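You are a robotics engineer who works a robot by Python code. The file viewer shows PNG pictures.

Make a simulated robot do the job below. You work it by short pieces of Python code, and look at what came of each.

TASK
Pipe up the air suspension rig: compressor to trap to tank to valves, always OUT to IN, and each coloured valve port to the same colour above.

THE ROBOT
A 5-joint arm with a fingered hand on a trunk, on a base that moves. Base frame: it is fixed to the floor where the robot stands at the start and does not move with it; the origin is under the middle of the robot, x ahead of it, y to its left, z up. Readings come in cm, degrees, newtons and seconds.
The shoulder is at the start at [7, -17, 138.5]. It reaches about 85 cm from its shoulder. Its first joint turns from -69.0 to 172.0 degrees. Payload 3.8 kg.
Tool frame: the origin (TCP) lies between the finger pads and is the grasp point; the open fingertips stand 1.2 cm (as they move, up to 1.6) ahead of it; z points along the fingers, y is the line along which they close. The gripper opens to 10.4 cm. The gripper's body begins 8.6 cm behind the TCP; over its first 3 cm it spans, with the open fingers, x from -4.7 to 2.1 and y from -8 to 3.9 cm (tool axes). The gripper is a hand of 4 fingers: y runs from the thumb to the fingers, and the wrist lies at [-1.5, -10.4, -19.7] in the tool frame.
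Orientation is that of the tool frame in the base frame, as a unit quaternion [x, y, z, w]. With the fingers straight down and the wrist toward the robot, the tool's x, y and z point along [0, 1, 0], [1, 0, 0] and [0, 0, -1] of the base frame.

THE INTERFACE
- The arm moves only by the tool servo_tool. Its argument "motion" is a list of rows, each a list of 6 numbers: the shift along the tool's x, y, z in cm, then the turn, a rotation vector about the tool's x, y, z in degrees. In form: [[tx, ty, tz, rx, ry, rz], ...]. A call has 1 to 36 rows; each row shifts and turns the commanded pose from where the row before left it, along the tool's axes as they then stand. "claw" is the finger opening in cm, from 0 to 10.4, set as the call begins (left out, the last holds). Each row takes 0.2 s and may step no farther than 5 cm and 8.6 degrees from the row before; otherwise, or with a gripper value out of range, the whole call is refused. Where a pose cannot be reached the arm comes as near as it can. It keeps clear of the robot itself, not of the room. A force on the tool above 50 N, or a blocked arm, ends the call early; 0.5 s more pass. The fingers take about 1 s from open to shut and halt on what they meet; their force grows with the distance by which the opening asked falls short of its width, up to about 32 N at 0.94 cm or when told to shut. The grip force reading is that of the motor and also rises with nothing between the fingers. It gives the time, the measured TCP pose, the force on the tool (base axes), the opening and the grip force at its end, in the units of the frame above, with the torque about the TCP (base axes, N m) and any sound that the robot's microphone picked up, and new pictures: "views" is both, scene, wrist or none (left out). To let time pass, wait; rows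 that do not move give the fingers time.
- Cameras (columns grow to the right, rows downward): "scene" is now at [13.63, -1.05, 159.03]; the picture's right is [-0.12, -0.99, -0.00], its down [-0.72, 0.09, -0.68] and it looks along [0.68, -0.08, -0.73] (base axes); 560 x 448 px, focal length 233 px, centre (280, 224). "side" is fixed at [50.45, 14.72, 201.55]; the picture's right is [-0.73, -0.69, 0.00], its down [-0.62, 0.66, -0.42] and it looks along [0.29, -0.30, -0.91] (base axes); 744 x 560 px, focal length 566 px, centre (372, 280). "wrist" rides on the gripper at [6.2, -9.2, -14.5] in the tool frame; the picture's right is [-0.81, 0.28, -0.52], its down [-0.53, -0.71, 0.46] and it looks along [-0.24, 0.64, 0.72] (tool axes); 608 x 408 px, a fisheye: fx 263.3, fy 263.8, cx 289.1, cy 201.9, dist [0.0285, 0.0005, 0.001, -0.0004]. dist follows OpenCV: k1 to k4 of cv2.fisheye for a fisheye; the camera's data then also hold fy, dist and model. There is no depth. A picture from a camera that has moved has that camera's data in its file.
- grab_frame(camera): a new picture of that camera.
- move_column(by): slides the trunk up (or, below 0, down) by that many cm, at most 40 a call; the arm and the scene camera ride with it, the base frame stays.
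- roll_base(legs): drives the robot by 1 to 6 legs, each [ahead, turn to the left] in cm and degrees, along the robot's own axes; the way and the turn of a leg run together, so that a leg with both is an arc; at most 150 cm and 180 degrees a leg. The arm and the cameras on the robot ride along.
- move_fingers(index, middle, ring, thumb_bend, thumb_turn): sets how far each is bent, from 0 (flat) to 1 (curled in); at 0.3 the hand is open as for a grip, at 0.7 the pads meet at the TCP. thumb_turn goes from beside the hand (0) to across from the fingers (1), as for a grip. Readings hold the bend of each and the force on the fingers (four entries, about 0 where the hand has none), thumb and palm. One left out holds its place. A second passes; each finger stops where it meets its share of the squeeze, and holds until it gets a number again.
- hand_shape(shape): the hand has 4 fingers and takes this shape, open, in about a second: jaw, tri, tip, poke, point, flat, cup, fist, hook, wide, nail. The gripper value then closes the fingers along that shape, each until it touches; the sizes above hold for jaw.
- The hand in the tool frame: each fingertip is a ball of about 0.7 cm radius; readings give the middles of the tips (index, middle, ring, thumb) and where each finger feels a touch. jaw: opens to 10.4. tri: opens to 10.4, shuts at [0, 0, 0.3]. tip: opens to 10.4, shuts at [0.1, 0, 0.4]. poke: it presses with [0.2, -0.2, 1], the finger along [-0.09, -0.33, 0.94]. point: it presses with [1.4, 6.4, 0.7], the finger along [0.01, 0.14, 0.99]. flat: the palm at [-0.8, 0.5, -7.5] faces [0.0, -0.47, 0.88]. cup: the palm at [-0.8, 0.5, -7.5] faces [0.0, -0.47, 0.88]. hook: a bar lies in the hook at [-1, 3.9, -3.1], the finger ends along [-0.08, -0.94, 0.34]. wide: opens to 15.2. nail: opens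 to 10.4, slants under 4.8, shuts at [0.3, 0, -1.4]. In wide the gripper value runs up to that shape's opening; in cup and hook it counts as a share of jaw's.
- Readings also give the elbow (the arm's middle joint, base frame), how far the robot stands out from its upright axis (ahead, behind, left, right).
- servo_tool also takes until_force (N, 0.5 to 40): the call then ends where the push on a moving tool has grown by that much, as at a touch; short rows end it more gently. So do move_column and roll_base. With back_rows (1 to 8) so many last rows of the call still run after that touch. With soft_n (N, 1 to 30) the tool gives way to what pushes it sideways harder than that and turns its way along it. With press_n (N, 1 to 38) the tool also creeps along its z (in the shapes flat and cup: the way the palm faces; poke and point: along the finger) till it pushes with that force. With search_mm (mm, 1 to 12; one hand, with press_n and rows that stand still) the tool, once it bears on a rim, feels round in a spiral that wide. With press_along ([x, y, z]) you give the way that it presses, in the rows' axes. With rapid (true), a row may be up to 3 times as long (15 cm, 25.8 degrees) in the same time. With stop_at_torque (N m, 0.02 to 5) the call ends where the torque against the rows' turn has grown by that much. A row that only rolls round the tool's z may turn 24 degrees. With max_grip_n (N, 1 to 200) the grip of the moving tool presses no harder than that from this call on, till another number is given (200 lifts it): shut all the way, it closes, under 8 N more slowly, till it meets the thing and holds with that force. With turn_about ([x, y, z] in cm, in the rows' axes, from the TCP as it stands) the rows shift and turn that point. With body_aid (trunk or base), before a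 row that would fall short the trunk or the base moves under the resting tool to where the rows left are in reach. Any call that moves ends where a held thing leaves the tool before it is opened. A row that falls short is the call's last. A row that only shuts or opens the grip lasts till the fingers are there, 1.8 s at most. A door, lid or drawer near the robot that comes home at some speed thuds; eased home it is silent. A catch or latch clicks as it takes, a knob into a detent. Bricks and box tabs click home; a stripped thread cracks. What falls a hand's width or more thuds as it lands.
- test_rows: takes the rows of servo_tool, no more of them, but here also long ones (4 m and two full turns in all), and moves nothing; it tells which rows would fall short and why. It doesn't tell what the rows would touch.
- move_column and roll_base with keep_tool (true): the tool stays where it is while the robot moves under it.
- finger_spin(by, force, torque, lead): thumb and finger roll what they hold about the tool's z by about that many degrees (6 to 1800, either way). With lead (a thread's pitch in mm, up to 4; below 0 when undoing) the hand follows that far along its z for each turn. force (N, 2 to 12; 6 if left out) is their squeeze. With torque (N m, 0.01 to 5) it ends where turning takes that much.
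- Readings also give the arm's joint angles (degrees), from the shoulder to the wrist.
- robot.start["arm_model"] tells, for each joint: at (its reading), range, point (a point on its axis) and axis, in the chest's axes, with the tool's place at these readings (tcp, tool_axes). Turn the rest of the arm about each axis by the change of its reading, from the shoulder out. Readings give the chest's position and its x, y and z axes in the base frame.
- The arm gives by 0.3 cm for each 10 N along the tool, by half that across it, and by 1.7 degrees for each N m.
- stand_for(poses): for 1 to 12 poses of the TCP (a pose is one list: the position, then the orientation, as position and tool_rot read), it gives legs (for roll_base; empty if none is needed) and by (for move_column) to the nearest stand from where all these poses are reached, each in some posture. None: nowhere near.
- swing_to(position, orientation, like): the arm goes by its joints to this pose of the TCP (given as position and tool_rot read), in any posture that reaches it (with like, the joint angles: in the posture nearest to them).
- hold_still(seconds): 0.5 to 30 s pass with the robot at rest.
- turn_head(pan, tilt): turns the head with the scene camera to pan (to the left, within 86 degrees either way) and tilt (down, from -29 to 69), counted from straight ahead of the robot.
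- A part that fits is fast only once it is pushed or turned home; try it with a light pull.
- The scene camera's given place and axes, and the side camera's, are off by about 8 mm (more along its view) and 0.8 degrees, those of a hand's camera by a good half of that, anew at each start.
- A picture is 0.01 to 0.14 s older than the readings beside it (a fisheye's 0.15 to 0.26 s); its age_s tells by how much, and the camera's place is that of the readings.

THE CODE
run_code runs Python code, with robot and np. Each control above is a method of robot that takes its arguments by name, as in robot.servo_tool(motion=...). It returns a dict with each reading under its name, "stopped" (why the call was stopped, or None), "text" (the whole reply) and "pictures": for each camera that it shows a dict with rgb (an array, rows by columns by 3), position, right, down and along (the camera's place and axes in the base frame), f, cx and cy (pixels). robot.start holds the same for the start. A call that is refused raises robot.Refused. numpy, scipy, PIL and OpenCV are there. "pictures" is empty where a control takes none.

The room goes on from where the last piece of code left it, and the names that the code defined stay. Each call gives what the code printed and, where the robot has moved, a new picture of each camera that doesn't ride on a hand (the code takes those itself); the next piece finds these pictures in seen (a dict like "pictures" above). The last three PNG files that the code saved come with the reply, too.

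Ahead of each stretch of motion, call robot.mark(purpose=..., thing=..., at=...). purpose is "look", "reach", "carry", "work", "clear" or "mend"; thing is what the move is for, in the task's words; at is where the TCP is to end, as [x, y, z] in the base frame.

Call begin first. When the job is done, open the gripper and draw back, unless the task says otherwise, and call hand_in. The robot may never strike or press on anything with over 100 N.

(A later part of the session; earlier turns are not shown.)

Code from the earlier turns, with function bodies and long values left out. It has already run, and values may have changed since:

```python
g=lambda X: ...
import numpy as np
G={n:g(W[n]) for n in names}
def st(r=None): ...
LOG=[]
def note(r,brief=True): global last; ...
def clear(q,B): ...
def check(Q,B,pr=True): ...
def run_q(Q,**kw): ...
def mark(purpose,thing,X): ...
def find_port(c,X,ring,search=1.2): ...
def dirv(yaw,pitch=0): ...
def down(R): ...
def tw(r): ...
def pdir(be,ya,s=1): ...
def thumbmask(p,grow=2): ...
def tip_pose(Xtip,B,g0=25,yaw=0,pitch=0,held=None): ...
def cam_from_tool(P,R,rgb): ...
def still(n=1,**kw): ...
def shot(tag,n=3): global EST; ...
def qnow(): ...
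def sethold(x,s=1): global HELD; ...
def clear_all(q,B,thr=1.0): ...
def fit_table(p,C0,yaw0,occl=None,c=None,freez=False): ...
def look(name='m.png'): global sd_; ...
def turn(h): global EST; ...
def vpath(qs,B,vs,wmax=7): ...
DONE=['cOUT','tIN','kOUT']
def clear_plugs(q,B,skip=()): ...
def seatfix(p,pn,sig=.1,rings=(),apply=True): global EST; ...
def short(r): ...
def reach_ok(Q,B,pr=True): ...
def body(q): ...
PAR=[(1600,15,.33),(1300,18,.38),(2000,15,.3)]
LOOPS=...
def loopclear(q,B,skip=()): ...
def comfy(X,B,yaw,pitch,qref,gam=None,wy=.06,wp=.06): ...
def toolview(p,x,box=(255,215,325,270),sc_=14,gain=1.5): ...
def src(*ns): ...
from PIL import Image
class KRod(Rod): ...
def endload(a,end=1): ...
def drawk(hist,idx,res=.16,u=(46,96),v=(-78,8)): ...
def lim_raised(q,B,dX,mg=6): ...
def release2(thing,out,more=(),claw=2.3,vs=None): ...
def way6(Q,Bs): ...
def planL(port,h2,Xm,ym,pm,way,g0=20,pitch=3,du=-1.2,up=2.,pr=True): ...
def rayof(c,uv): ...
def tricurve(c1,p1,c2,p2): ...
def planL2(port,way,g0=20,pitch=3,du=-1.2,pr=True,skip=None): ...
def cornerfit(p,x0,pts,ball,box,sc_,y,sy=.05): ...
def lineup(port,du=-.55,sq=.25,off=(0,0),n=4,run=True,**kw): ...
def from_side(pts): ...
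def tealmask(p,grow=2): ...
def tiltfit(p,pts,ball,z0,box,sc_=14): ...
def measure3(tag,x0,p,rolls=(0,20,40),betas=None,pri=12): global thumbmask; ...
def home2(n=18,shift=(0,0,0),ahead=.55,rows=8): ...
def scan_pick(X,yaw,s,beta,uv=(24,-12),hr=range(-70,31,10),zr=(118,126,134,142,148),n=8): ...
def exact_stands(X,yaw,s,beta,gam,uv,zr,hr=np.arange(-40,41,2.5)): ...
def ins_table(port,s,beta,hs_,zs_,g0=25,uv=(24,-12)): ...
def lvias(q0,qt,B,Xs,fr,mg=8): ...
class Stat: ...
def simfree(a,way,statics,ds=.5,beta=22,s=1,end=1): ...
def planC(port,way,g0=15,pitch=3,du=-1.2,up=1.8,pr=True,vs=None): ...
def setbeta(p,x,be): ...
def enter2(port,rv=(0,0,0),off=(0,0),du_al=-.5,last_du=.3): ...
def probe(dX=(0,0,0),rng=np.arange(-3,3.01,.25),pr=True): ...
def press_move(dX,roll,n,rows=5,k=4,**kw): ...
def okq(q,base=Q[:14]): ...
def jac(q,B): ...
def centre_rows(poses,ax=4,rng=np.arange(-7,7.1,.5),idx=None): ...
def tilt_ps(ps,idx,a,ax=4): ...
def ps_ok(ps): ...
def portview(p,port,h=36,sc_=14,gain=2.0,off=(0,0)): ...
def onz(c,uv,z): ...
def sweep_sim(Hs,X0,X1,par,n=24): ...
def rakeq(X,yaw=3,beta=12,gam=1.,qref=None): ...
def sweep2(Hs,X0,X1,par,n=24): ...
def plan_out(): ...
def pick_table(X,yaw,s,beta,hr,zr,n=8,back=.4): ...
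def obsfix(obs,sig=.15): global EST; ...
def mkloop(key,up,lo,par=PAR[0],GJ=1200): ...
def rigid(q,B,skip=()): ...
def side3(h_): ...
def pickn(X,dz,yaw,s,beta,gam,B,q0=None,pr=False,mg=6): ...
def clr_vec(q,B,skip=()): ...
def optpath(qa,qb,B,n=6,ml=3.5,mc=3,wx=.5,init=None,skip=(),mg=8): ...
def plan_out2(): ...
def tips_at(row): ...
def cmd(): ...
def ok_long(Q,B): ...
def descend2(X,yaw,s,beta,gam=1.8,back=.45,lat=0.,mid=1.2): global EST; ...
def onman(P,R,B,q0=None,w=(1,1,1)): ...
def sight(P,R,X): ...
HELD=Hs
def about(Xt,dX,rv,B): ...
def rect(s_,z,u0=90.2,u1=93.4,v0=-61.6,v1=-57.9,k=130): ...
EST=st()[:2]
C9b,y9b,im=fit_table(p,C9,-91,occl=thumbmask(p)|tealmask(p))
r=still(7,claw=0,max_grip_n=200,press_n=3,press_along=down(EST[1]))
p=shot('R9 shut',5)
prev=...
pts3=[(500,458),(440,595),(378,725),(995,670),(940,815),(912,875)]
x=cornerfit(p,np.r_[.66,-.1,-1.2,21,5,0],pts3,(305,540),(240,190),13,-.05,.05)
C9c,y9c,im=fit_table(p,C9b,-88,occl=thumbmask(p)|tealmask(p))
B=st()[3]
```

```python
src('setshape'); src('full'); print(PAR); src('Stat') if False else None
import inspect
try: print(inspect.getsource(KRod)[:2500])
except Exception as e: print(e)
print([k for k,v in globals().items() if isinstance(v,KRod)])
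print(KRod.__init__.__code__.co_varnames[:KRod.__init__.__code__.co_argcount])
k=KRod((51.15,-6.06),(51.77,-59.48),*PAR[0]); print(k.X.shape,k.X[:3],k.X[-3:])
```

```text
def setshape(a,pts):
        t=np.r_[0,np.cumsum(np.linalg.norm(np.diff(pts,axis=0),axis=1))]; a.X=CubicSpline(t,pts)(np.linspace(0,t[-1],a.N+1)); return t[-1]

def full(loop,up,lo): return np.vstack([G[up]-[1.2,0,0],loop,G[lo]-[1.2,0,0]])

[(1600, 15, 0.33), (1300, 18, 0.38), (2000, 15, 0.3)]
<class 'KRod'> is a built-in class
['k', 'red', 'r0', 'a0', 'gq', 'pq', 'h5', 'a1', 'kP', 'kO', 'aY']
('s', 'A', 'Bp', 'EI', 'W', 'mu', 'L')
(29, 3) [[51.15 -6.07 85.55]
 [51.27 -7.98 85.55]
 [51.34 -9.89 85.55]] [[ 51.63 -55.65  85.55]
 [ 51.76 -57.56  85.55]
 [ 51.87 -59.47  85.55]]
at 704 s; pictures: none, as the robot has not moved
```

```python
B=st()[3]; EST=cmd(); q0=qnow()
H2,Z2=-7.,118.5
B1=np.array([B[0],B[1],H2,B[3]]); B2=np.array([B[0],B[1],H2,Z2])
o=tip_pose(G['lB']+[-1.2,0,0],B2,15,0,3); oe=tip_pose(G['lB']+[1,0,0],B2,15,0,3); print(o['gam'],o['q'],oe['gam'],oe['q'],clear_all(oe['q'],B2,1.),clear_plugs(oe['q'],B2))
def planB(Xm,ym,pm,way):
    qm=comfy(Xm,B2,ym,pm,q0*.4+o['q']*.6)
    Q1=vpath([q0,lim_raised(q0,B,np.array([.3,0,2.]),2),qm],B,[.6,1.8,2.2],wmax=6.5)
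    vq=[comfy(X_,B2,y_,p_,qm+(o['q']-qm)*f) for X_,y_,p_,f in way]; Q2=vpath([qm]+vq+[o['q']],B2,[1.2]+[2.4]*(len(vq)-2)+[1.8,1.2,.5])
    Bs=[B]*(1+len(Q1))+[B+(B1-B)*t for t in np.linspace(0,1,4)[1:]]+[B1+(B2-B1)*t for t in np.linspace(0,1,9)[1:]]+[B2]*len(Q2); Qa=[q0]+Q1+[qm]*11+Q2
    W6=way6(Qa,Bs)
    for i in list(range(0,len(Qa),2))+[len(Qa)-1]: print(W6[i].round(0),Qa[i].round(0),clear(Qa[i],Bs[i]),loopclear(Qa[i],Bs[i])[:3],clear_plugs(Qa[i],Bs[i])[:2],round(body(Qa[i])))
    return Q1,qm,Q2,W6
Q1,qm,Q2,W6=planB((64,-65,92.5),-25,12,[((72,-65.3,93),-12,8,.3),((81,-65.3,91),-3,5,.65),((86.5,-64.7,88.3),0,3,.88)])
k=KRod((51.15,-6.06),(51.77,-59.48),*PAR[0])
a,hist=simfree(k,W6,[LOOPS[n] for n in 'GPROY'],ds=.7,beta=21)
n=len(hist); Image.fromarray(drawk(hist,[n//6,n//3,n//2,2*n//3,5*n//6,n-1])).save('a.png'); print(a.X[0],a.X[0]-a.X[1])
```

```text
cmd-EST [ 0.   -0.13 -0.12] [-0.03  0.25 -0.21]
11.016319304510862 [ 51.01  23.86  50.52 -72.4   73.55] 14.009796026871097 [ 59.3   22.66  35.45 -66.22  72.15] [(2, 9, 0.3), (17, 13, 0.31)] (0.27, 'lY', [0.2, -3.8, -2.2])
[ 52. -59.  86. -87.  -0.   2.] [   2.   26.   74. -107.  170.] (0.05, 2, 0) (8.9, 'O', 16) (20.09, 'uO') 36
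[ 52. -59.  87. -87.   0.   1.] [   1.   27.   77. -110.  170.] (1.91, 2, 0) (9.8, 'O', 16) (19.96, 'uO') 37
[ 54. -60.  90. -84.   2.   5.] [   1.   29.   82. -111.  169.] (4.06, 2, 0) (11.4, 'O', 16) (19.92, 'uO') 39
[ 57. -61.  92. -80.   3.   8.] [   1.   30.   87. -111.  167.] (6.42, 2, 0) (10.4, 'P', 9) (20.37, 'uO') 40
[ 59. -61.  95. -76.   5.  11.] [   1.   32.   93. -111.  165.] (9.03, 2, 0) (10.0, 'P', 9) (21.31, 'uO') 42
[ 61. -61.  98. -71.   7.  14.] [   1.   34.   98. -110.  162.] (11.88, 2, 0) (10.3, 'P', 9) (21.59, 'uP') 44
[ 63. -61. 101. -65.  10.  15.] [   2.   36.  103. -110.  158.] (14.9, 7, 0) (11.3, 'P', 9) (20.17, 'uP') 46
[ 65. -61. 105. -58.  12.  15.] [   2.   38.  108. -110.  153.] (18.07, 7, 0) (12.8, 'P', 9) (19.5, 'uP') 48
[ 66. -61. 108. -48.  15.  12.] [   2.   41.  113. -109.  145.] (21.54, 7, 0) (14.9, 'P', 9) (19.66, 'uP') 51
[ 68. -60. 112. -36.  16.   7.] [   3.   44.  117. -108.  135.] (23.08, 9, 13) (17.1, 'P', 33) (20.58, 'uP') 54
[ 69. -61. 115. -24.  15.   0.] [   4.   47.  119. -106.  124.] (23.03, 9, 13) (18.9, 'P', 33) (21.66, 'uP') 57
[ 68. -62. 116. -20.  14.  -4.] [   5.   48.  119. -105.  118.] (24.5, 9, 13) (20.3, 'P', 9) (23.3, 'uP') 58
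[ 64. -65. 116. -24.  14.  -4.] [   5.   48.  119. -105.  118.] (21.28, 1, 14) (22.0, 'P', 9) (25.97, 'uP') 58
[ 64. -65. 110. -24.  14.  -4.] [   5.   48.  119. -105.  118.] (19.34, 1, 14) (17.3, 'P', 9) (22.98, 'uP') 58
[ 64. -65. 104. -24.  14.  -4.] [   5.   48.  119. -105.  118.] (18.4, 7, 0) (13.0, 'P', 9) (21.13, 'uP') 58
[ 64. -65.  98. -24.  14.  -4.] [   5.   48.  119. -105.  118.] (12.57, 7, 0) (9.3, 'P', 9) (20.72, 'uP') 58
[ 64. -65.  92. -24.  14.  -4.] [   5.   48.  119. -105.  118.] (6.74, 7, 0) (6.9, 'P', 9) (19.97, 'uP') 58
[ 67. -65.  93. -19.  11.  -3.] [  10.   45.  115. -103.  109.] (7.17, 9, 0) (5.0, 'P', 9) (17.8, 'uP') 54
[ 71. -65.  93. -14.   9.  -3.] [ 17.  41. 108. -99.  99.] (7.41, 9, 0) (2.9, 'P', 9) (14.89, 'uP') 50
[ 76. -65.  93.  -9.   7.  -1.] [ 25.  36.  98. -94.  89.] (5.64, 19, 0) (1.1, 'Y', 1) (11.39, 'uP') 47
[ 80. -65.  91.  -5.   5.   1.] [ 32.  32.  88. -89.  83.] (4.43, 19, 0) (1.8, 'P', 40) (7.92, 'lY') 45
[ 83. -65.  90.  -2.   5.   4.] [ 37.  29.  77. -84.  78.] (4.69, 2, 0) (1.5, 'P', 14) (4.79, 'lY') 44
[ 86. -65.  89.  -0.   3.   6.] [ 43.  27.  67. -79.  75.] (3.1, 2, 0) (0.4, 'P', 15) (2.2, 'lY') 42
[ 88. -64.  88.   0.   3.   9.] [ 47.  25.  57. -75.  74.] (2.01, 2, 0) (-0.6, 'P', 15) (0.79, 'lY') 41
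[ 89. -64.  87.   0.   3.  11.] [ 51.  24.  51. -72.  74.] (1.51, 2, 0) (-0.8, 'P', 15) (0.46, 'lY') 41
[ 89. -64.  87.   0.   3.  11.] [ 51.  24.  51. -72.  74.] (1.51, 2, 0) (-0.8, 'P', 15) (0.46, 'lY') 41
[ 52.56 -29.05  85.45] [-0.83  1.72 -0.  ]
at 704 s; pictures: scene, side, a.png
```

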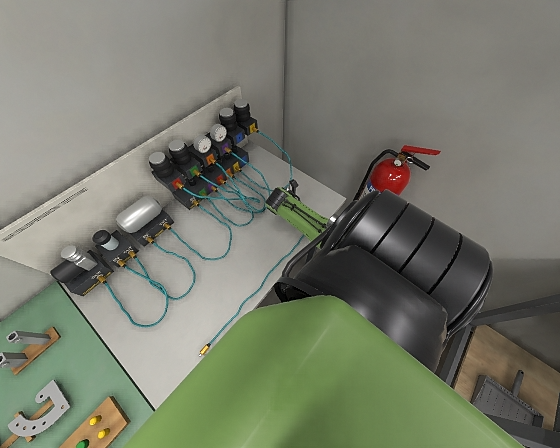

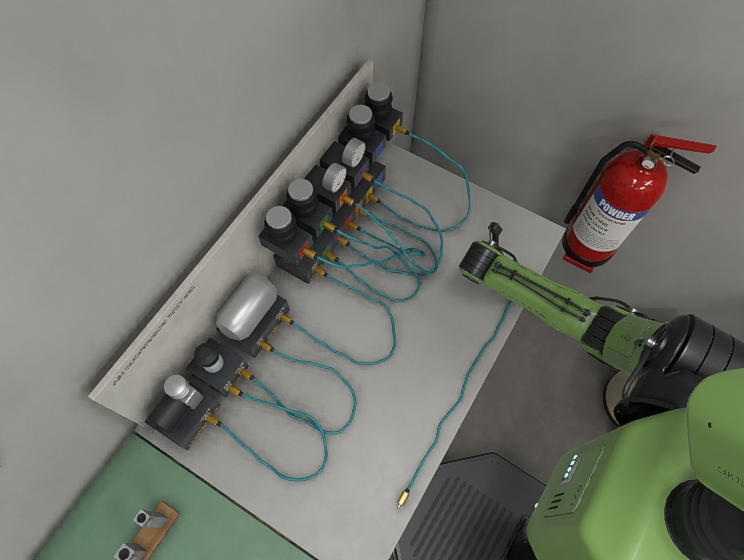

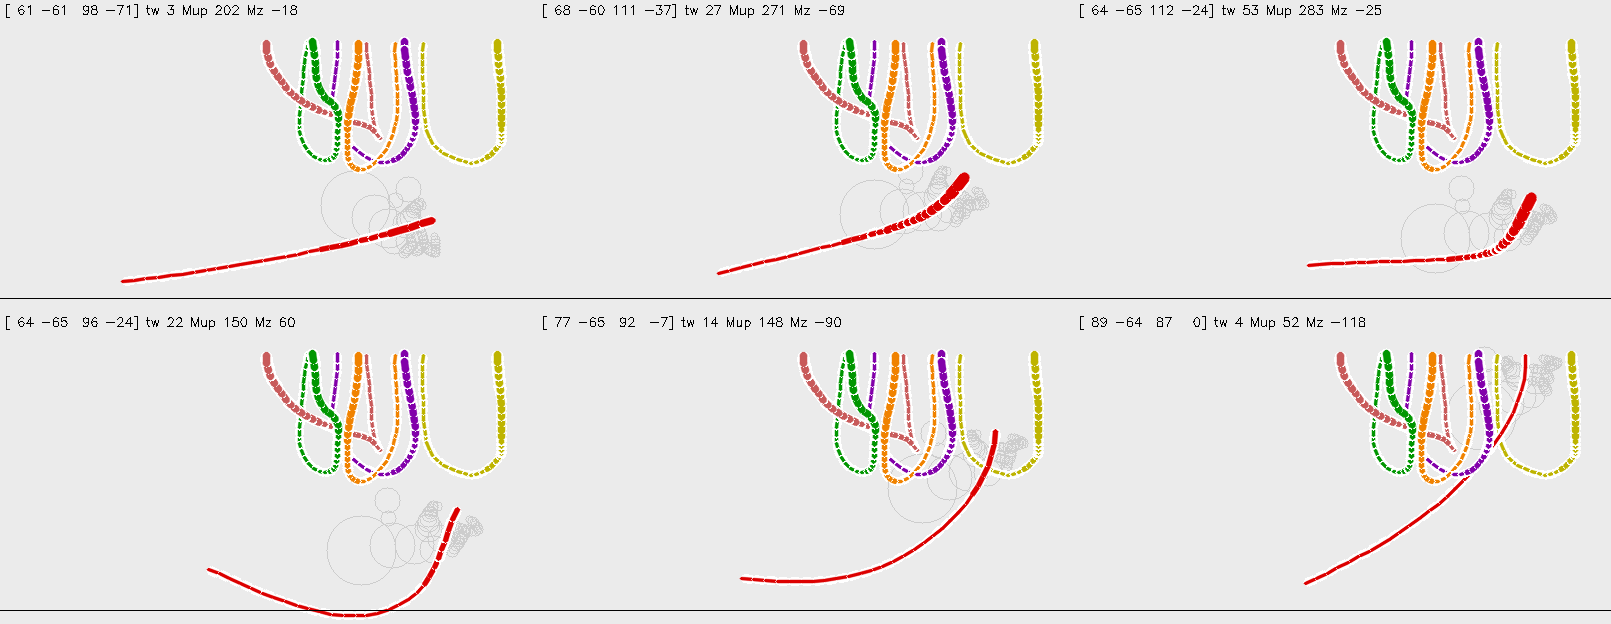

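```python
Dsave=list(DONE)
for r_ in LOG:
    if r_.get('heard')=='snap' and r_['time_s']>300:
        P_,R_,q_,B_=st(r_)
        if P_[2]<90:
            me=min([k_ for k_ in G if k_[0]=='l'],key=lambda k_:abs(G[k_][1]-P_[1])); DONE[:]=Dsave[:Dsave.index(me)]
            print(round(r_['time_s']),me,'gam',round(np.degrees(np.arcsin(-R_[2,1])),1),'yaw',round(np.degrees(np.arctan2(R_[0,1],-R_[1,1])),1),clear_plugs(q_,B_),r_['finger forces'],r_['touch'][3])
DONE[:]=Dsave
for pitch in (2,4,8):
  for h_,z_ in ((-1.55,124),(-1.55,126),(-1.55,128),(-4.5,123),(-4.5,125),(-7,120),(-7,122)):
    B2=np.array([B[0],B[1],h_,z_]); o=tip_pose(G['lB']+[1,0,0],B2,18,0,pitch)
    if o is None: print(pitch,h_,z_,None); continue
    print(pitch,h_,z_,'gam',round(o['gam'],1),o['q'].round(0),clear_all(o['q'],B2,.9),clear_plugs(o['q'],B2)[:2],loopclear(o['q'],B2)[:3])
```

```text
319 lG gam 19.0 yaw 3.1 (0.95, 'vIN', [0.2, -3.8, -2.2]) [29.5, 0.0, 0.0, 0.1, 27.9, 0.0] [0.39, -0.85, -0.83]
420 lP gam 24.6 yaw -2.6 (-0.51, 'uG', [-1.5, -6.5, -15.0]) [29.6, 0.1, 0.1, 0.0, 30.5, 0.0] [0.14, -0.76, -1.55]
517 lR gam 11.8 yaw -0.7 (0.16, 'lP', [0.2, -3.8, -2.2]) [29.9, 0.1, 0.0, 0.1, 32.6, 0.1] [0.18, -0.68, -1.38]
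546 lO gam 11.4 yaw 2.8 (0.5, 'lR', [0.2, -3.8, -2.2]) [21.5, 0.1, 0.0, 0.0, 20.7, 0.0] [0.49, -0.94, -0.91]
661 lY gam 22.8 yaw 0.7 (-0.56, 'uP', [-1.5, -6.5, -15.0]) [33.1, 0.1, 0.0, 0.1, 27.8, 0.0] [0.04, -0.65, -1.54]
684 lY gam 22.4 yaw 0.8 (-0.36, 'uP', [-1.5, -6.5, -15.0]) [34.2, 0.0, 0.0, 0.1, 27.6, 0.0] [0.24, -0.6, -1.41]
2 -1.55 124 gam 10.7 [ 52.  28.  35. -60.  75.] [(2, 9, 0.31), (17, 13, -0.0)] (0.11, 'lY') (-0.6, 'P', 15)
2 -1.55 126 gam 11.8 [ 55.  27.  26. -54.  75.] [(2, 9, 0.31), (17, 13, 0.0)] (0.17, 'lY') (-0.4, 'P', 15)
2 -1.55 128 None
2 -4.5 123 gam 13.5 [ 58.  25.  28. -59.  73.] [(2, 9, 0.31), (17, 13, 0.01)] (0.28, 'lY') (0.0, 'P', 15)
2 -4.5 125 None
2 -7 120 gam 15.3 [ 62.  22.  28. -63.  72.] [(2, 9, 0.3), (17, 13, 0.02)] (0.4, 'lY') (0.4, 'P', 15)
2 -7 122 None
4 -1.55 124 gam 9.5 [ 50.  28.  39. -59.  77.] [(2, 9, 0.31), (17, 13, 0.57)] (-0.05, 'lY') (-1.0, 'P', 15)
4 -1.55 126 gam 10.4 [ 51.  27.  32. -54.  77.] [(2, 9, 0.31), (17, 13, 0.58)] (0.0, 'lY') (-0.8, 'P', 15)
4 -1.55 128 gam 11.9 [ 56.  27.  20. -47.  76.] [(2, 9, 0.3), (17, 13, 0.59)] (0.09, 'lY') (-0.5, 'P', 15)
4 -4.5 123 gam 12.0 [ 54.  25.  34. -59.  75.] [(2, 9, 0.3), (17, 13, 0.59)] (0.1, 'lY') (-0.4, 'P', 15)
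4 -4.5 125 gam 12.8 [ 56.  24.  26. -53.  74.] [(2, 9, 0.3), (17, 13, 0.6)] (0.16, 'lY') (-0.2, 'P', 15)
4 -7 120 gam 13.5 [ 58.  22.  35. -63.  73.] [(2, 9, 0.29), (17, 13, 0.6)] (0.2, 'lY') (-0.1, 'P', 15)
4 -7 122 gam 14.1 [ 59.  22.  29. -58.  73.] [(2, 9, 0.29), (17, 13, 0.61)] (0.24, 'lY') (0.0, 'P', 15)
8 -1.55 124 gam 7.8 [ 45.  28.  44. -57.  80.] [(2, 9, 0.3)] (-0.3, 'lY') (-1.7, 'P', 15)
8 -1.55 126 gam 8.6 [ 46.  27.  39. -53.  80.] [(2, 9, 0.3)] (-0.26, 'lY') (-1.5, 'P', 15)
8 -1.55 128 gam 9.4 [ 48.  27.  32. -47.  80.] [(2, 9, 0.29)] (-0.21, 'lY') (-1.3, 'P', 15)
8 -4.5 123 gam 9.9 [ 49.  25.  41. -57.  78.] [(2, 9, 0.29)] (-0.18, 'lY') (-1.2, 'P', 15)
8 -4.5 125 gam 10.5 [ 50.  24.  36. -53.  78.] [(2, 9, 0.28)] (-0.14, 'lY') (-1.1, 'P', 15)
8 -7 120 gam 11.1 [ 52.  23.  43. -62.  76.] [(2, 9, 0.28)] (-0.1, 'lY') (-0.9, 'P', 15)
8 -7 122 gam 11.6 [ 53.  22.  38. -58.  76.] [(2, 9, 0.27)] (-0.08, 'lY') (-0.8, 'P', 15)
at 704 s; pictures: none, as the robot has not moved
```

```python
H2,Z2=-4.5,123.
B1=np.array([B[0],B[1],H2,B[3]]); B2=np.array([B[0],B[1],H2,Z2])
o=tip_pose(G['lB']+[-1.2,0,0],B2,12,0,3.5)
def planB(Xm,ym,pm,way,via=None):
    qm=comfy(Xm,B2,ym,pm,q0*.3+o['q']*.7)
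    qs=[q0,lim_raised(q0,B,np.array([.4,0,2.]),2)]+([comfy(via[0],B,via[1],via[2],q0*.55+qm*.45)] if via else [])+[qm]
    Q1=vpath(qs,B,[.6,1.8]+([3.] if via else [])+[2.2],wmax=7.5)
    vq=[comfy(X_,B2,y_,p_,qm+(o['q']-qm)*f) for X_,y_,p_,f in way]; Q2=vpath([qm]+vq+[o['q']],B2,[1.2]+[2.4]*(len(vq)-2)+[1.8,1.2][-len(vq):]+[.5])
    Bs=[B]*(1+len(Q1))+[B+(B1-B)*t for t in np.linspace(0,1,4)[1:]]+[B1+(B2-B1)*t for t in np.linspace(0,1,9)[1:]]+[B2]*len(Q2); Qa=[q0]+Q1+[qm]*11+Q2
    W6=way6(Qa,Bs)
    for i in list(range(0,len(Qa),2))+[len(Qa)-1]: print(W6[i].round(0),Qa[i].round(0),clear(Qa[i],Bs[i]),loopclear(Qa[i],Bs[i])[:3],clear_plugs(Qa[i],Bs[i])[:2],round(body(Qa[i])))
    print(len(Q1),len(Q2)); return Q1,qm,Q2,W6
Q1,qm,Q2,W6=planB((79,-65.8,90.5),-8,14,[((83,-65.5,89.5),-3,8,.4),((86.5,-64.7,88.2),0,4,.8)],via=((66,-63,95),-45,18))
a,hist=simfree(k,W6,[LOOPS[n] for n in 'GPROY'],ds=.7,beta=21)
n=len(hist); Image.fromarray(drawk(hist,[n//4,n//2,int(n*.62),int(n*.72),int(n*.83),n-1])).save('a.png'); print(a.X[0],a.X[0]-a.X[1],min(h_[1][:,0].min() for h_ in hist))
```

```text
[ 52. -59.  86. -87.  -0.   2.] [   2.   26.   74. -107.  170.] (0.05, 2, 0) (8.9, 'O', 16) (20.09, 'uO') 36
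[ 52. -59.  87. -87.   0.   1.] [   2.   27.   77. -110.  170.] (1.86, 2, 0) (9.8, 'O', 16) (19.85, 'uO') 37
[ 55. -61.  89. -82.   2.   6.] [   0.   29.   82. -107.  168.] (3.61, 2, 0) (11.7, 'O', 16) (20.49, 'uO') 39
[ 58. -63.  91. -74.   6.  13.] [ -2.  32.  87. -99. 166.] (4.71, 2, 0) (9.9, 'P', 9) (21.7, 'uO') 42
[ 62. -64.  93. -64.  11.  19.] [ -4.  35.  90. -88. 162.] (5.9, 7, 0) (8.0, 'P', 9) (22.25, 'lY') 45
[ 65. -64.  94. -52.  16.  23.] [ -7.  37.  93. -76. 157.] (7.21, 7, 0) (6.4, 'P', 9) (19.11, 'uP') 47
[ 68. -63.  96. -37.  17.  18.] [ -5.  38.  94. -72. 144.] (8.92, 7, 0) (5.3, 'P', 9) (16.75, 'uP') 48
[ 72. -63.  99. -27.  17.  13.] [  1.  38.  93. -72. 131.] (12.38, 7, 0) (4.9, 'P', 34) (12.85, 'uP') 48
[ 76. -63. 103. -19.  17.   9.] [  7.  37.  91. -73. 120.] (15.44, 9, 11) (5.6, 'P', 34) (10.17, 'uP') 47
[ 79. -63. 106. -12.  16.   5.] [ 14.  37.  89. -74. 109.] (12.76, 9, 13) (7.3, 'P', 34) (9.23, 'uP') 45
[ 82. -63. 109.  -5.  14.   1.] [ 20.  36.  87. -75.  98.] (10.21, 9, 13) (9.6, 'P', 9) (10.17, 'uP') 45
[ 80. -65. 109.  -7.  14.   1.] [ 20.  36.  87. -75.  98.] (11.9, 9, 13) (10.4, 'P', 9) (11.11, 'uY') 45
[ 79. -66. 107.  -8.  14.   1.] [ 20.  36.  87. -75.  98.] (12.82, 9, 13) (8.6, 'Y', 2) (9.76, 'uY') 45
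[ 79. -66. 102.  -8.  14.   1.] [ 20.  36.  87. -75.  98.] (12.39, 9, 11) (4.7, 'Y', 2) (7.43, 'uY') 45
[ 79. -66.  97.  -8.  14.   1.] [ 20.  36.  87. -75.  98.] (11.53, 7, 0) (1.7, 'Y', 26) (7.32, 'uY') 45
[ 79. -66.  93.  -8.  14.   1.] [ 20.  36.  87. -75.  98.] (6.83, 7, 0) (1.1, 'Y', 28) (8.63, 'lY') 45
[ 81. -66.  90.  -6.  12.   2.] [ 24.  34.  83. -74.  94.] (4.33, 7, 0) (1.8, 'P', 14) (6.27, 'lY') 44
[ 84. -65.  89.  -3.   7.   3.] [ 32.  31.  72. -72.  85.] (3.63, 2, 0) (0.8, 'P', 15) (3.45, 'lY') 44
[ 87. -65.  88.  -0.   4.   6.] [ 39.  28.  61. -70.  79.] (2.44, 2, 0) (-0.8, 'P', 15) (1.06, 'lY') 43
[ 88. -64.  88.   0.   4.   8.] [ 44.  26.  52. -67.  77.] (1.77, 2, 0) (-1.2, 'P', 15) (0.45, 'lY') 42
[ 89. -64.  87.  -0.   3.   9.] [ 46.  26.  48. -66.  76.] (1.58, 2, 0) (-1.2, 'P', 15) (0.34, 'lY') 42
20 8
[ 54.09 -28.66  85.45] [-0.61  1.81 -0.  ] 50.91421894827374
at 704 s; pictures: a.png
```

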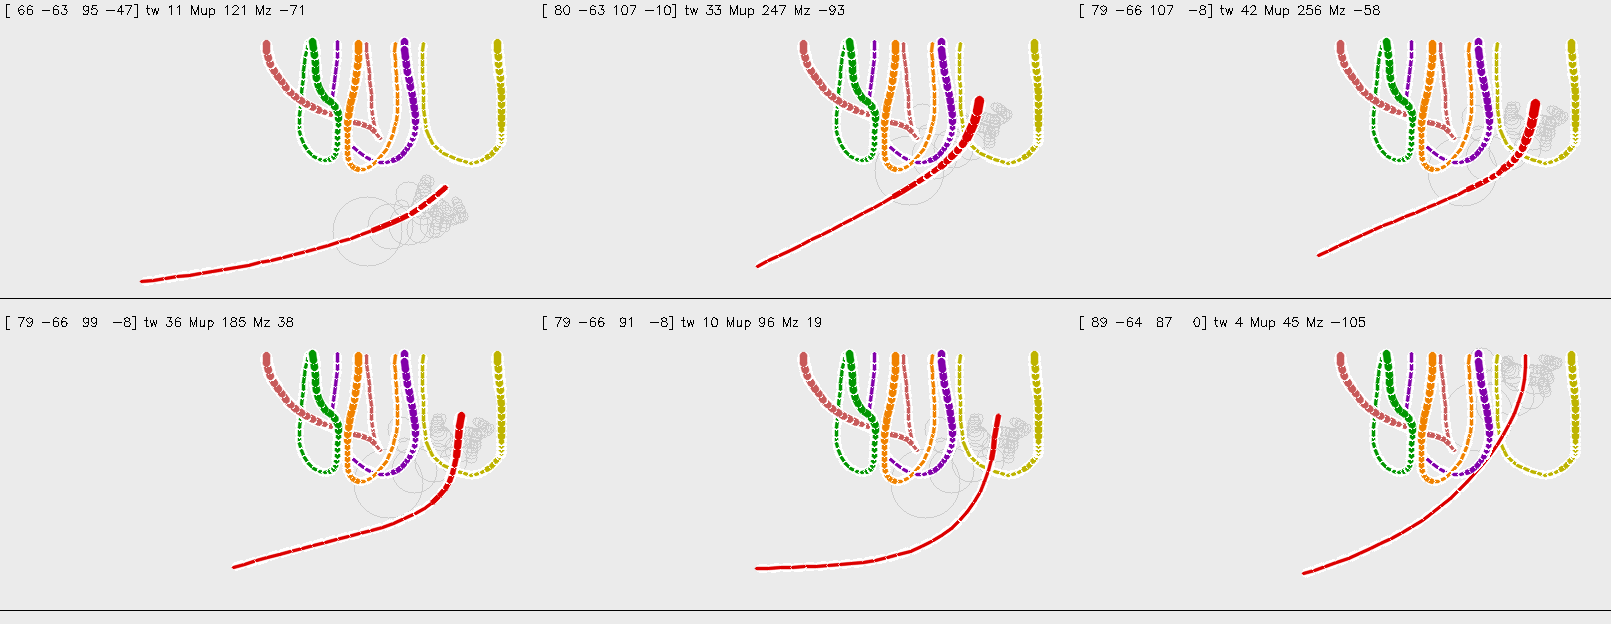

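```python
Q1,qm,Q2,W6=planB((79,-65.4,91),-8,14,[((83,-65.3,89.7),-3,8,.4),((86.5,-64.7,88.2),0,4,.8)],via=((66.5,-62,97),-52,13))
assert reach_ok(Q1,B) and check(Q1[2:],B)>1
mark('carry','last hose, plug to the blue valve port',o['P'])
r=run_q(Q1); tw(r); assert not r['stopped'] and not short(r) and r['grasp_force']>8
turn(H2)
B=st()[3]; q=qnow(); print([ (clear(q,B+[0,0,0,(Z2-B[3])*t])[0],loopclear(q,B+[0,0,0,(Z2-B[3])*t])[:2]) for t in (.5,.7,.85,1)])
assert min(loopclear(q,B+[0,0,0,(Z2-B[3])*t])[0] for t in (.5,.7,.85,1))>.3
r=note(robot.move_column(by=float(Z2-B[3]))); EST=st()[:2]; tw(r)
p=shot('lB mid',5); Image.fromarray(np.clip(p['rgb']*1.4,0,255).astype(np.uint8)).resize((1216,816)).save('c.png')
Image.fromarray(np.clip(p['rgb']*1.5,0,255).astype(np.uint8)).crop((240,190,330,270)).resize((90*13,80*13),Image.LANCZOS).save('b.png')
look()
```

```text
[ 52. -59.  86. -87.  -0.   2.] [   2.   26.   74. -107.  170.] (0.05, 2, 0) (8.9, 'O', 16) (20.09, 'uO') 36
[ 52. -59.  87. -87.   0.   1.] [   2.   27.   77. -110.  170.] (1.88, 2, 0) (9.8, 'O', 16) (19.86, 'uO') 37
[ 55. -60.  90. -83.   2.   6.] [   1.   29.   82. -109.  168.] (3.9, 2, 0) (11.5, 'P', 9) (20.09, 'uO') 39
[ 58. -62.  92. -76.   4.  11.] [   0.   31.   87. -105.  166.] (5.73, 2, 0) (9.6, 'P', 9) (20.74, 'uO') 41
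[ 62. -62.  94. -68.   8.  17.] [ -0.  33.  91. -98. 162.] (7.71, 2, 0) (7.9, 'P', 9) (21.55, 'uP') 43
[ 66. -62.  97. -57.  12.  20.] [ -1.  35.  95. -90. 155.] (9.75, 7, 0) (6.6, 'P', 9) (17.76, 'uP') 45
[ 70. -62.  98. -42.  14.  18.] [  1.  36.  95. -83. 142.] (11.51, 7, 0) (5.6, 'P', 34) (14.5, 'uP') 46
[ 74. -61. 101. -30.  15.  15.] [  6.  36.  94. -80. 130.] (14.67, 7, 0) (5.5, 'P', 32) (11.22, 'uP') 46
[ 78. -62. 105. -20.  16.  10.] [ 11.  36.  93. -78. 118.] (14.04, 9, 13) (6.7, 'P', 32) (9.56, 'uP') 45
[ 81. -62. 108. -10.  15.   4.] [ 17.  36.  90. -77. 105.] (11.37, 9, 13) (8.8, 'P', 33) (9.81, 'uP') 44
[ 81. -63. 110.  -6.  14.   2.] [ 21.  36.  88. -76.  98.] (11.09, 9, 13) (10.4, 'P', 9) (11.12, 'uP') 45
[ 79. -65. 110.  -8.  14.   2.] [ 21.  36.  88. -76.  98.] (12.84, 9, 13) (11.2, 'P', 9) (11.91, 'uY') 45
[ 79. -65. 105.  -8.  14.   2.] [ 21.  36.  88. -76.  98.] (12.77, 9, 13) (7.0, 'P', 9) (8.75, 'uY') 45
[ 79. -65. 100.  -8.  14.   2.] [ 21.  36.  88. -76.  98.] (12.38, 9, 11) (3.2, 'P', 9) (7.22, 'uY') 45
[ 79. -65.  96.  -8.  14.   2.] [ 21.  36.  88. -76.  98.] (9.68, 7, 0) (1.0, 'Y', 1) (7.86, 'uY') 45
[ 79. -65.  91.  -8.  14.   2.] [ 21.  36.  88. -76.  98.] (4.97, 7, 0) (1.7, 'P', 41) (7.56, 'lY') 45
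[ 82. -65.  90.  -5.  10.   2.] [ 26.  33.  80. -75.  90.] (4.45, 7, 0) (1.3, 'P', 14) (5.35, 'lY') 44
[ 85. -65.  89.  -2.   6.   4.] [ 34.  30.  69. -72.  82.] (3.4, 2, 0) (0.3, 'P', 15) (2.71, 'lY') 43
[ 87. -65.  88.  -0.   4.   6.] [ 40.  28.  59. -69.  78.] (2.3, 2, 0) (-0.9, 'P', 15) (0.85, 'lY') 43
[ 89. -64.  88.   0.   4.   8.] [ 45.  26.  51. -67.  77.] (1.74, 2, 0) (-1.2, 'P', 15) (0.44, 'lY') 42
[ 89. -64.  87.  -0.   3.   9.] [ 46.  26.  48. -66.  76.] (1.58, 2, 0) (-1.2, 'P', 15) (0.34, 'lY') 42
19 9
rows 17 minclear (2.94, 2, 0) at 0 margin 3.0
 tcp [[53.3, -59.8, 87.2], [56.3, -61.0, 89.4], [60.0, -61.9, 91.6], [64.1, -62.4, 94.1], [67.9, -62.0, 95.9], [72.3, -61.4, 98.6], [76.2, -61.3, 101.8], [79.5, -61.6, 105.2], [82.4, -62.5, 108.5]] [ 82.38 -62.46 108.48]
t=707.9 stop=None P=[ 82.32 -62.59 108.46] q=[ 20.3  36.1  88.3 -75.9  98.2] B=[ 23.98 -12.07  -1.55 141.82] F=[ 0.2 -0.1 -0.6] w=0.79 gf=14.1 {'touch': [[0.31, 0.65, -1.06], None, None, [0.18, -0.68, -1.17]], "joints allow a turn about the tool's z of": [20.0, -10.0]}
   err [-0.06 -0.14 -0.02] [-0.2  -0.02  0.15]
   touch w [array([ 81.96, -63.27, 109.49]), None, None, array([ 81.79, -61.94, 109.54])] balls [array([ 81.79, -63.61, 109.9 ]), array([ 81.6 , -61.4 , 109.94])] ff [12.6, 0.1, 0.1, 0.0, 12.2, 0.1]
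base -3.0 (10.32, 9, 13)
t=708.9 stop=None P=[ 79.77 -65.49 108.59] q=[ 20.2  36.1  88.3 -75.8  98.4] B=[ 24.25 -11.95  -4.52 141.74] F=[-0.1 -0.5 -0.4] w=0.79 gf=14.6 {'touch': [[0.15, 0.65, -0.93], None, None, [0.2, -0.66, -1.23]]}
[(12.32, (3.4, 'P')), (10.83, (1.5, 'Y')), (8.02, (0.9, 'Y')), (5.21, (1.8, 'P'))]
t=711.6 stop=None P=[ 79.74 -65.47  89.94] q=[ 20.3  36.   88.1 -75.7  98.3] B=[ 23.99 -11.89  -4.48 123.34] F=[ 0.1 -0.4 -0.4] w=0.79 gf=14.6 {'touch': [[0.25, 0.67, -1.02], None, None, [0.31, -0.68, -1.19]]}
   touch w [array([ 79.32, -66.14,  90.9 ]), None, None, array([ 79.34, -64.79,  91.11])] balls [array([ 79.16, -66.45,  91.38]), array([ 79.09, -64.24,  91.42])] ff [12.3, 0.1, 0.0, 0.0, 11.7, 0.0]
[([91.46, -5.52], 1.0, 88), ([91.46, 1.61], 0.0, 88), ([56.93, -27.52], 87.0, 80)]
at 712 s; pictures: scene, side, c.png, b.png, m.png
```

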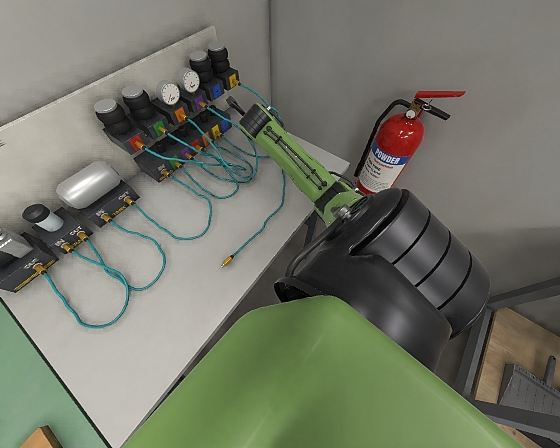

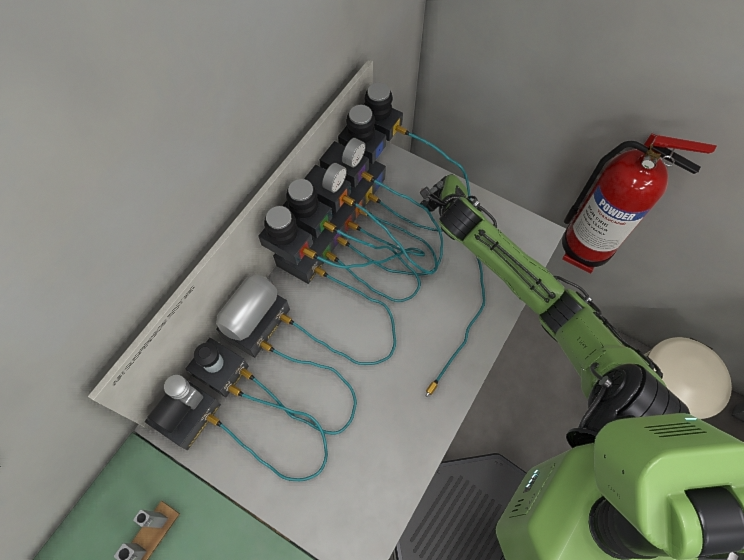

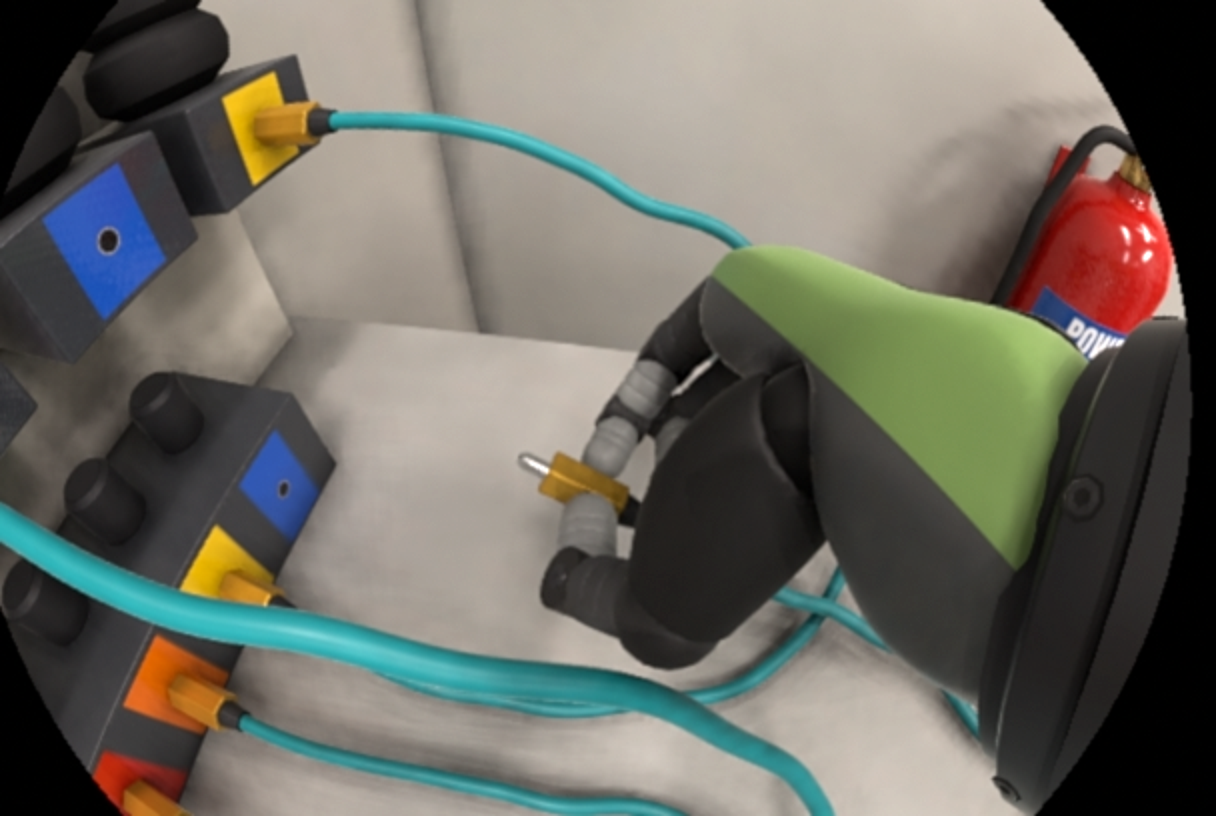

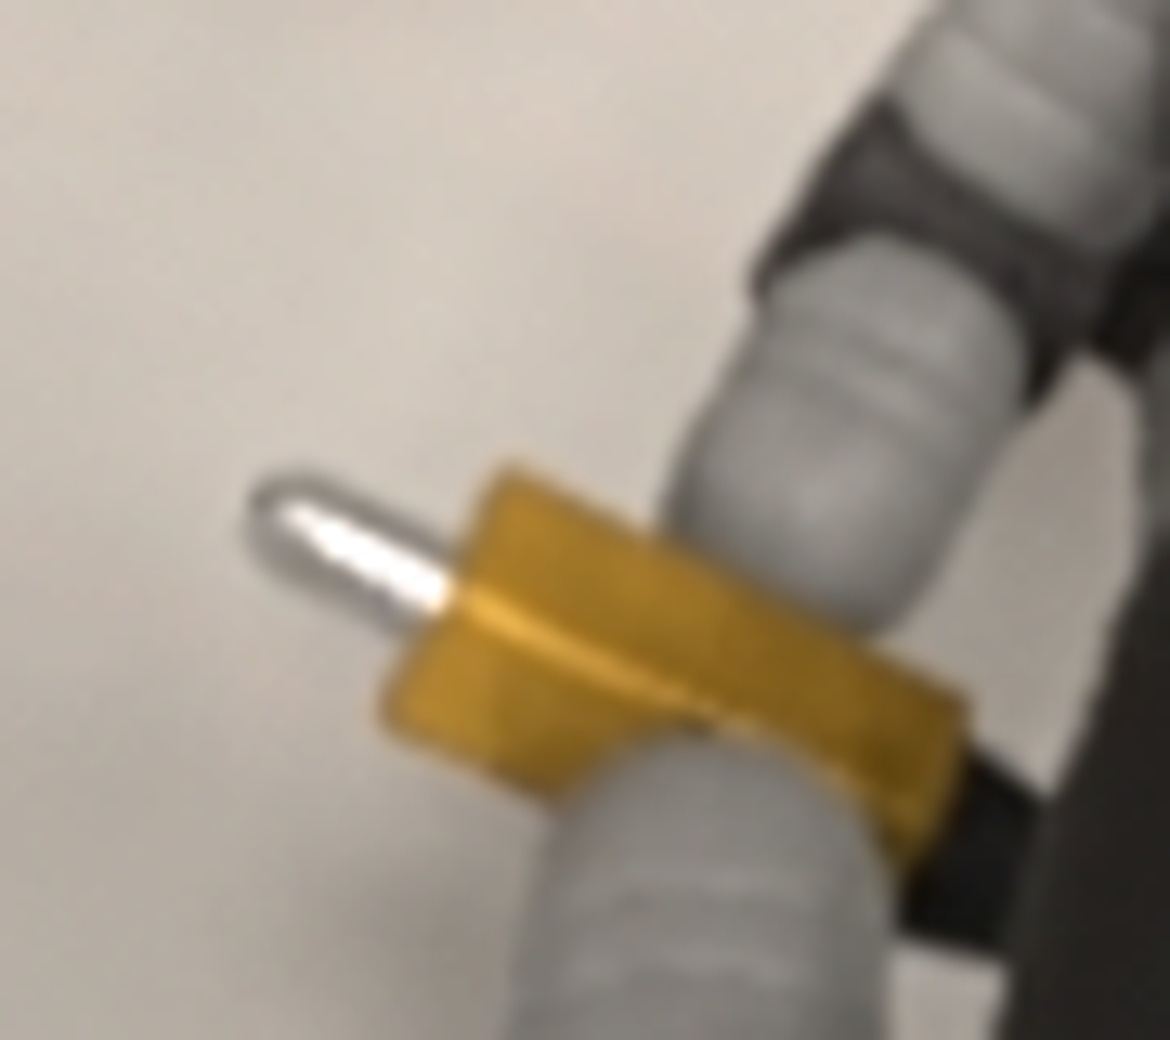

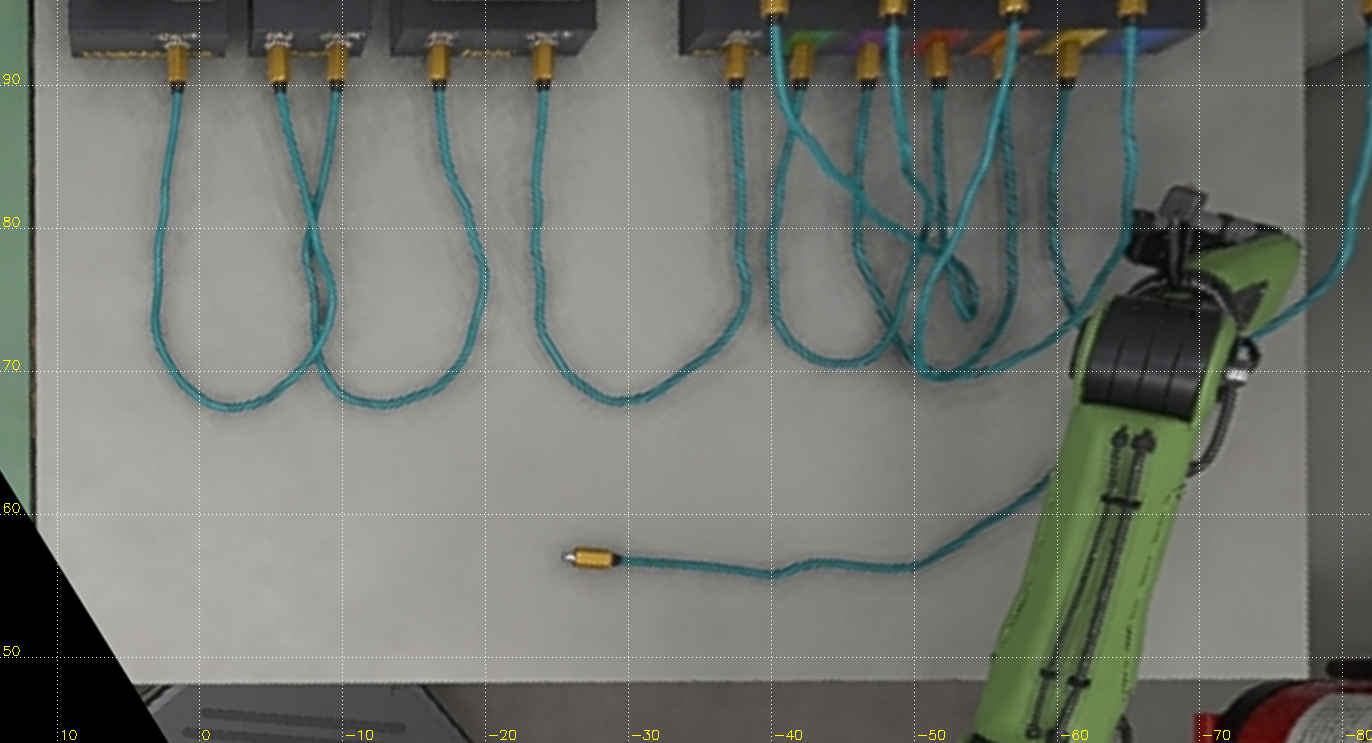

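```python
pts3=[(512,458),(452,590),(378,718),(975,705),(927,835)]
x=cornerfit(p,np.r_[.56,-.05,-1.17,19,5,0],pts3,(300,525),(240,190),13,-.03,.04)
print(np.degrees(np.arcsin((EST[1]@pdir(x[3],x[4],1))[2])))
Image.fromarray(toolview(p,x,box=(240,190,330,270),sc_=13,gain=1.5)).save('a.png')
c=cam_from_tool(*EST,p['rgb'])
for n_ in ('uB','lB'):
    uv,ql,d=find_port(c,G[n_],False); print(n_,uv,ql,d)
ims=seatfix(p,['lO','uY'],rings=('uB','lB'),apply=False)
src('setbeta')
```

```text
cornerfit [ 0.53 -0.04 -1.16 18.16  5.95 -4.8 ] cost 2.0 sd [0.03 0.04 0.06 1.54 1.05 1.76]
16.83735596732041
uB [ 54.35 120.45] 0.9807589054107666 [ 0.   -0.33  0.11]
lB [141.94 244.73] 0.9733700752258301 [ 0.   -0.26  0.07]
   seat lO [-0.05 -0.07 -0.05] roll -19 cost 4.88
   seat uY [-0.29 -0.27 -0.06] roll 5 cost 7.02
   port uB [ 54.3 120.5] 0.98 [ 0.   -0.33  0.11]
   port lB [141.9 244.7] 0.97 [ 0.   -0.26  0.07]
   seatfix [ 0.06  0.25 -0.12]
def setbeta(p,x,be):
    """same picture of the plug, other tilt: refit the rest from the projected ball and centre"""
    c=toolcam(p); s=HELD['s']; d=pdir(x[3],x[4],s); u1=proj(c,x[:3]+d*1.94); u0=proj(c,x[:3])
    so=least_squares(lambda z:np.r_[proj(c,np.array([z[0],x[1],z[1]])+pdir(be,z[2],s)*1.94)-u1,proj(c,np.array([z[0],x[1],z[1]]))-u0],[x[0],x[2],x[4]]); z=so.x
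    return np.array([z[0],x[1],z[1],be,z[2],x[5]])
at 712 s; pictures: a.png
```

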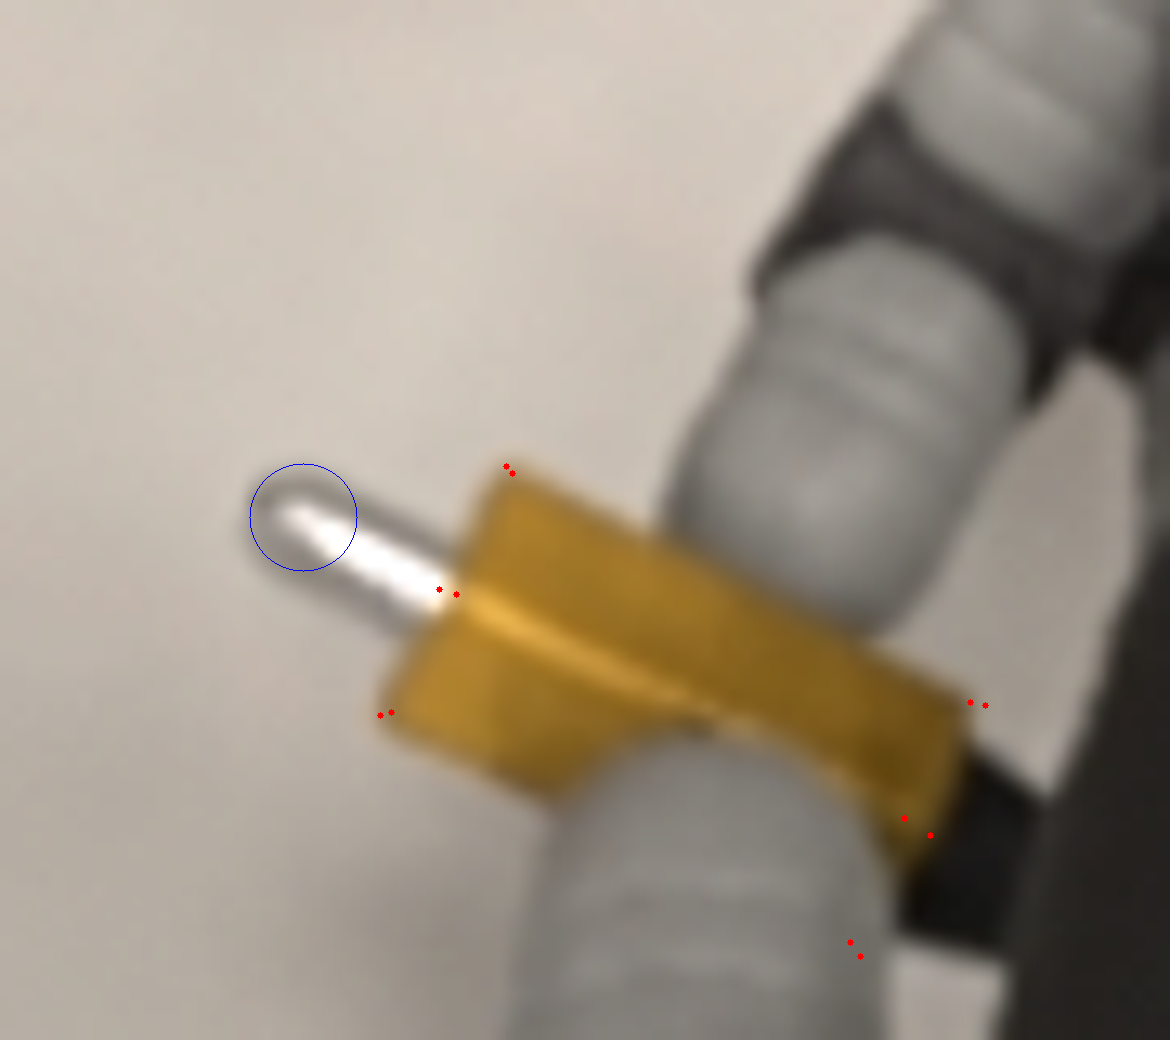

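```python
sethold(x,1); B=st()[3]
for yaw in (0,-2):
  for pitch in (3,5,7):
    o=tip_pose(G['lB']+[1,0,0],B,12,yaw,pitch)
    if o is None: print(yaw,pitch,None); continue
    print(yaw,pitch,'lean',round(np.degrees(np.arcsin(o['R'][0,2])),1),'gam',round(o['gam'],1),o['q'].round(0),clear_all(o['q'],B,1.2),clear_plugs(o['q'],B)[:2],loopclear(o['q'],B)[:3],'C-pinch',(o['R']@HELD['C']).round(2))
c_=cmd()
```

```text
0 3 lean 20.9 gam 14.2 [ 62.  25.  20. -55.  70.] [(2, 9, 0.18), (9, 9, 1.05), (17, 13, -0.22)] (0.35, 'lY') (0.4, 'P', 15) C-pinch [ 0.07 -0.26  1.24]
0 5 lean 22.9 gam 12.0 [ 56.  25.  30. -58.  72.] [(2, 9, 0.17), (9, 9, 1.09), (17, 13, 0.35)] (0.13, 'lY') (-0.2, 'P', 15) C-pinch [ 0.03 -0.21  1.25]
0 7 lean 24.9 gam 10.7 [ 53.  25.  35. -57.  73.] [(2, 9, 0.17), (9, 9, 1.13), (17, 13, 0.92)] (-0.03, 'lY') (-0.7, 'P', 15) C-pinch [-0.02 -0.18  1.26]
-2 3 None
-2 5 lean 23.4 gam 13.5 [ 57.  25.  29. -58.  73.] [(2, 9, 0.27), (9, 9, 0.98), (17, 13, 0.16)] (0.13, 'lY') (-0.2, 'P', 15) C-pinch [ 0.02 -0.24  1.25]
-2 7 lean 25.3 gam 12.2 [ 54.  25.  34. -58.  75.] [(2, 9, 0.26), (9, 9, 1.02), (17, 13, 0.71)] (-0.04, 'lY') (-0.6, 'P', 15) C-pinch [-0.02 -0.21  1.25]
   cmd-EST [-0.05 -0.08 -0.17] [-0.06  0.   -0.09]
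at 712 s; pictures: scene, side
```

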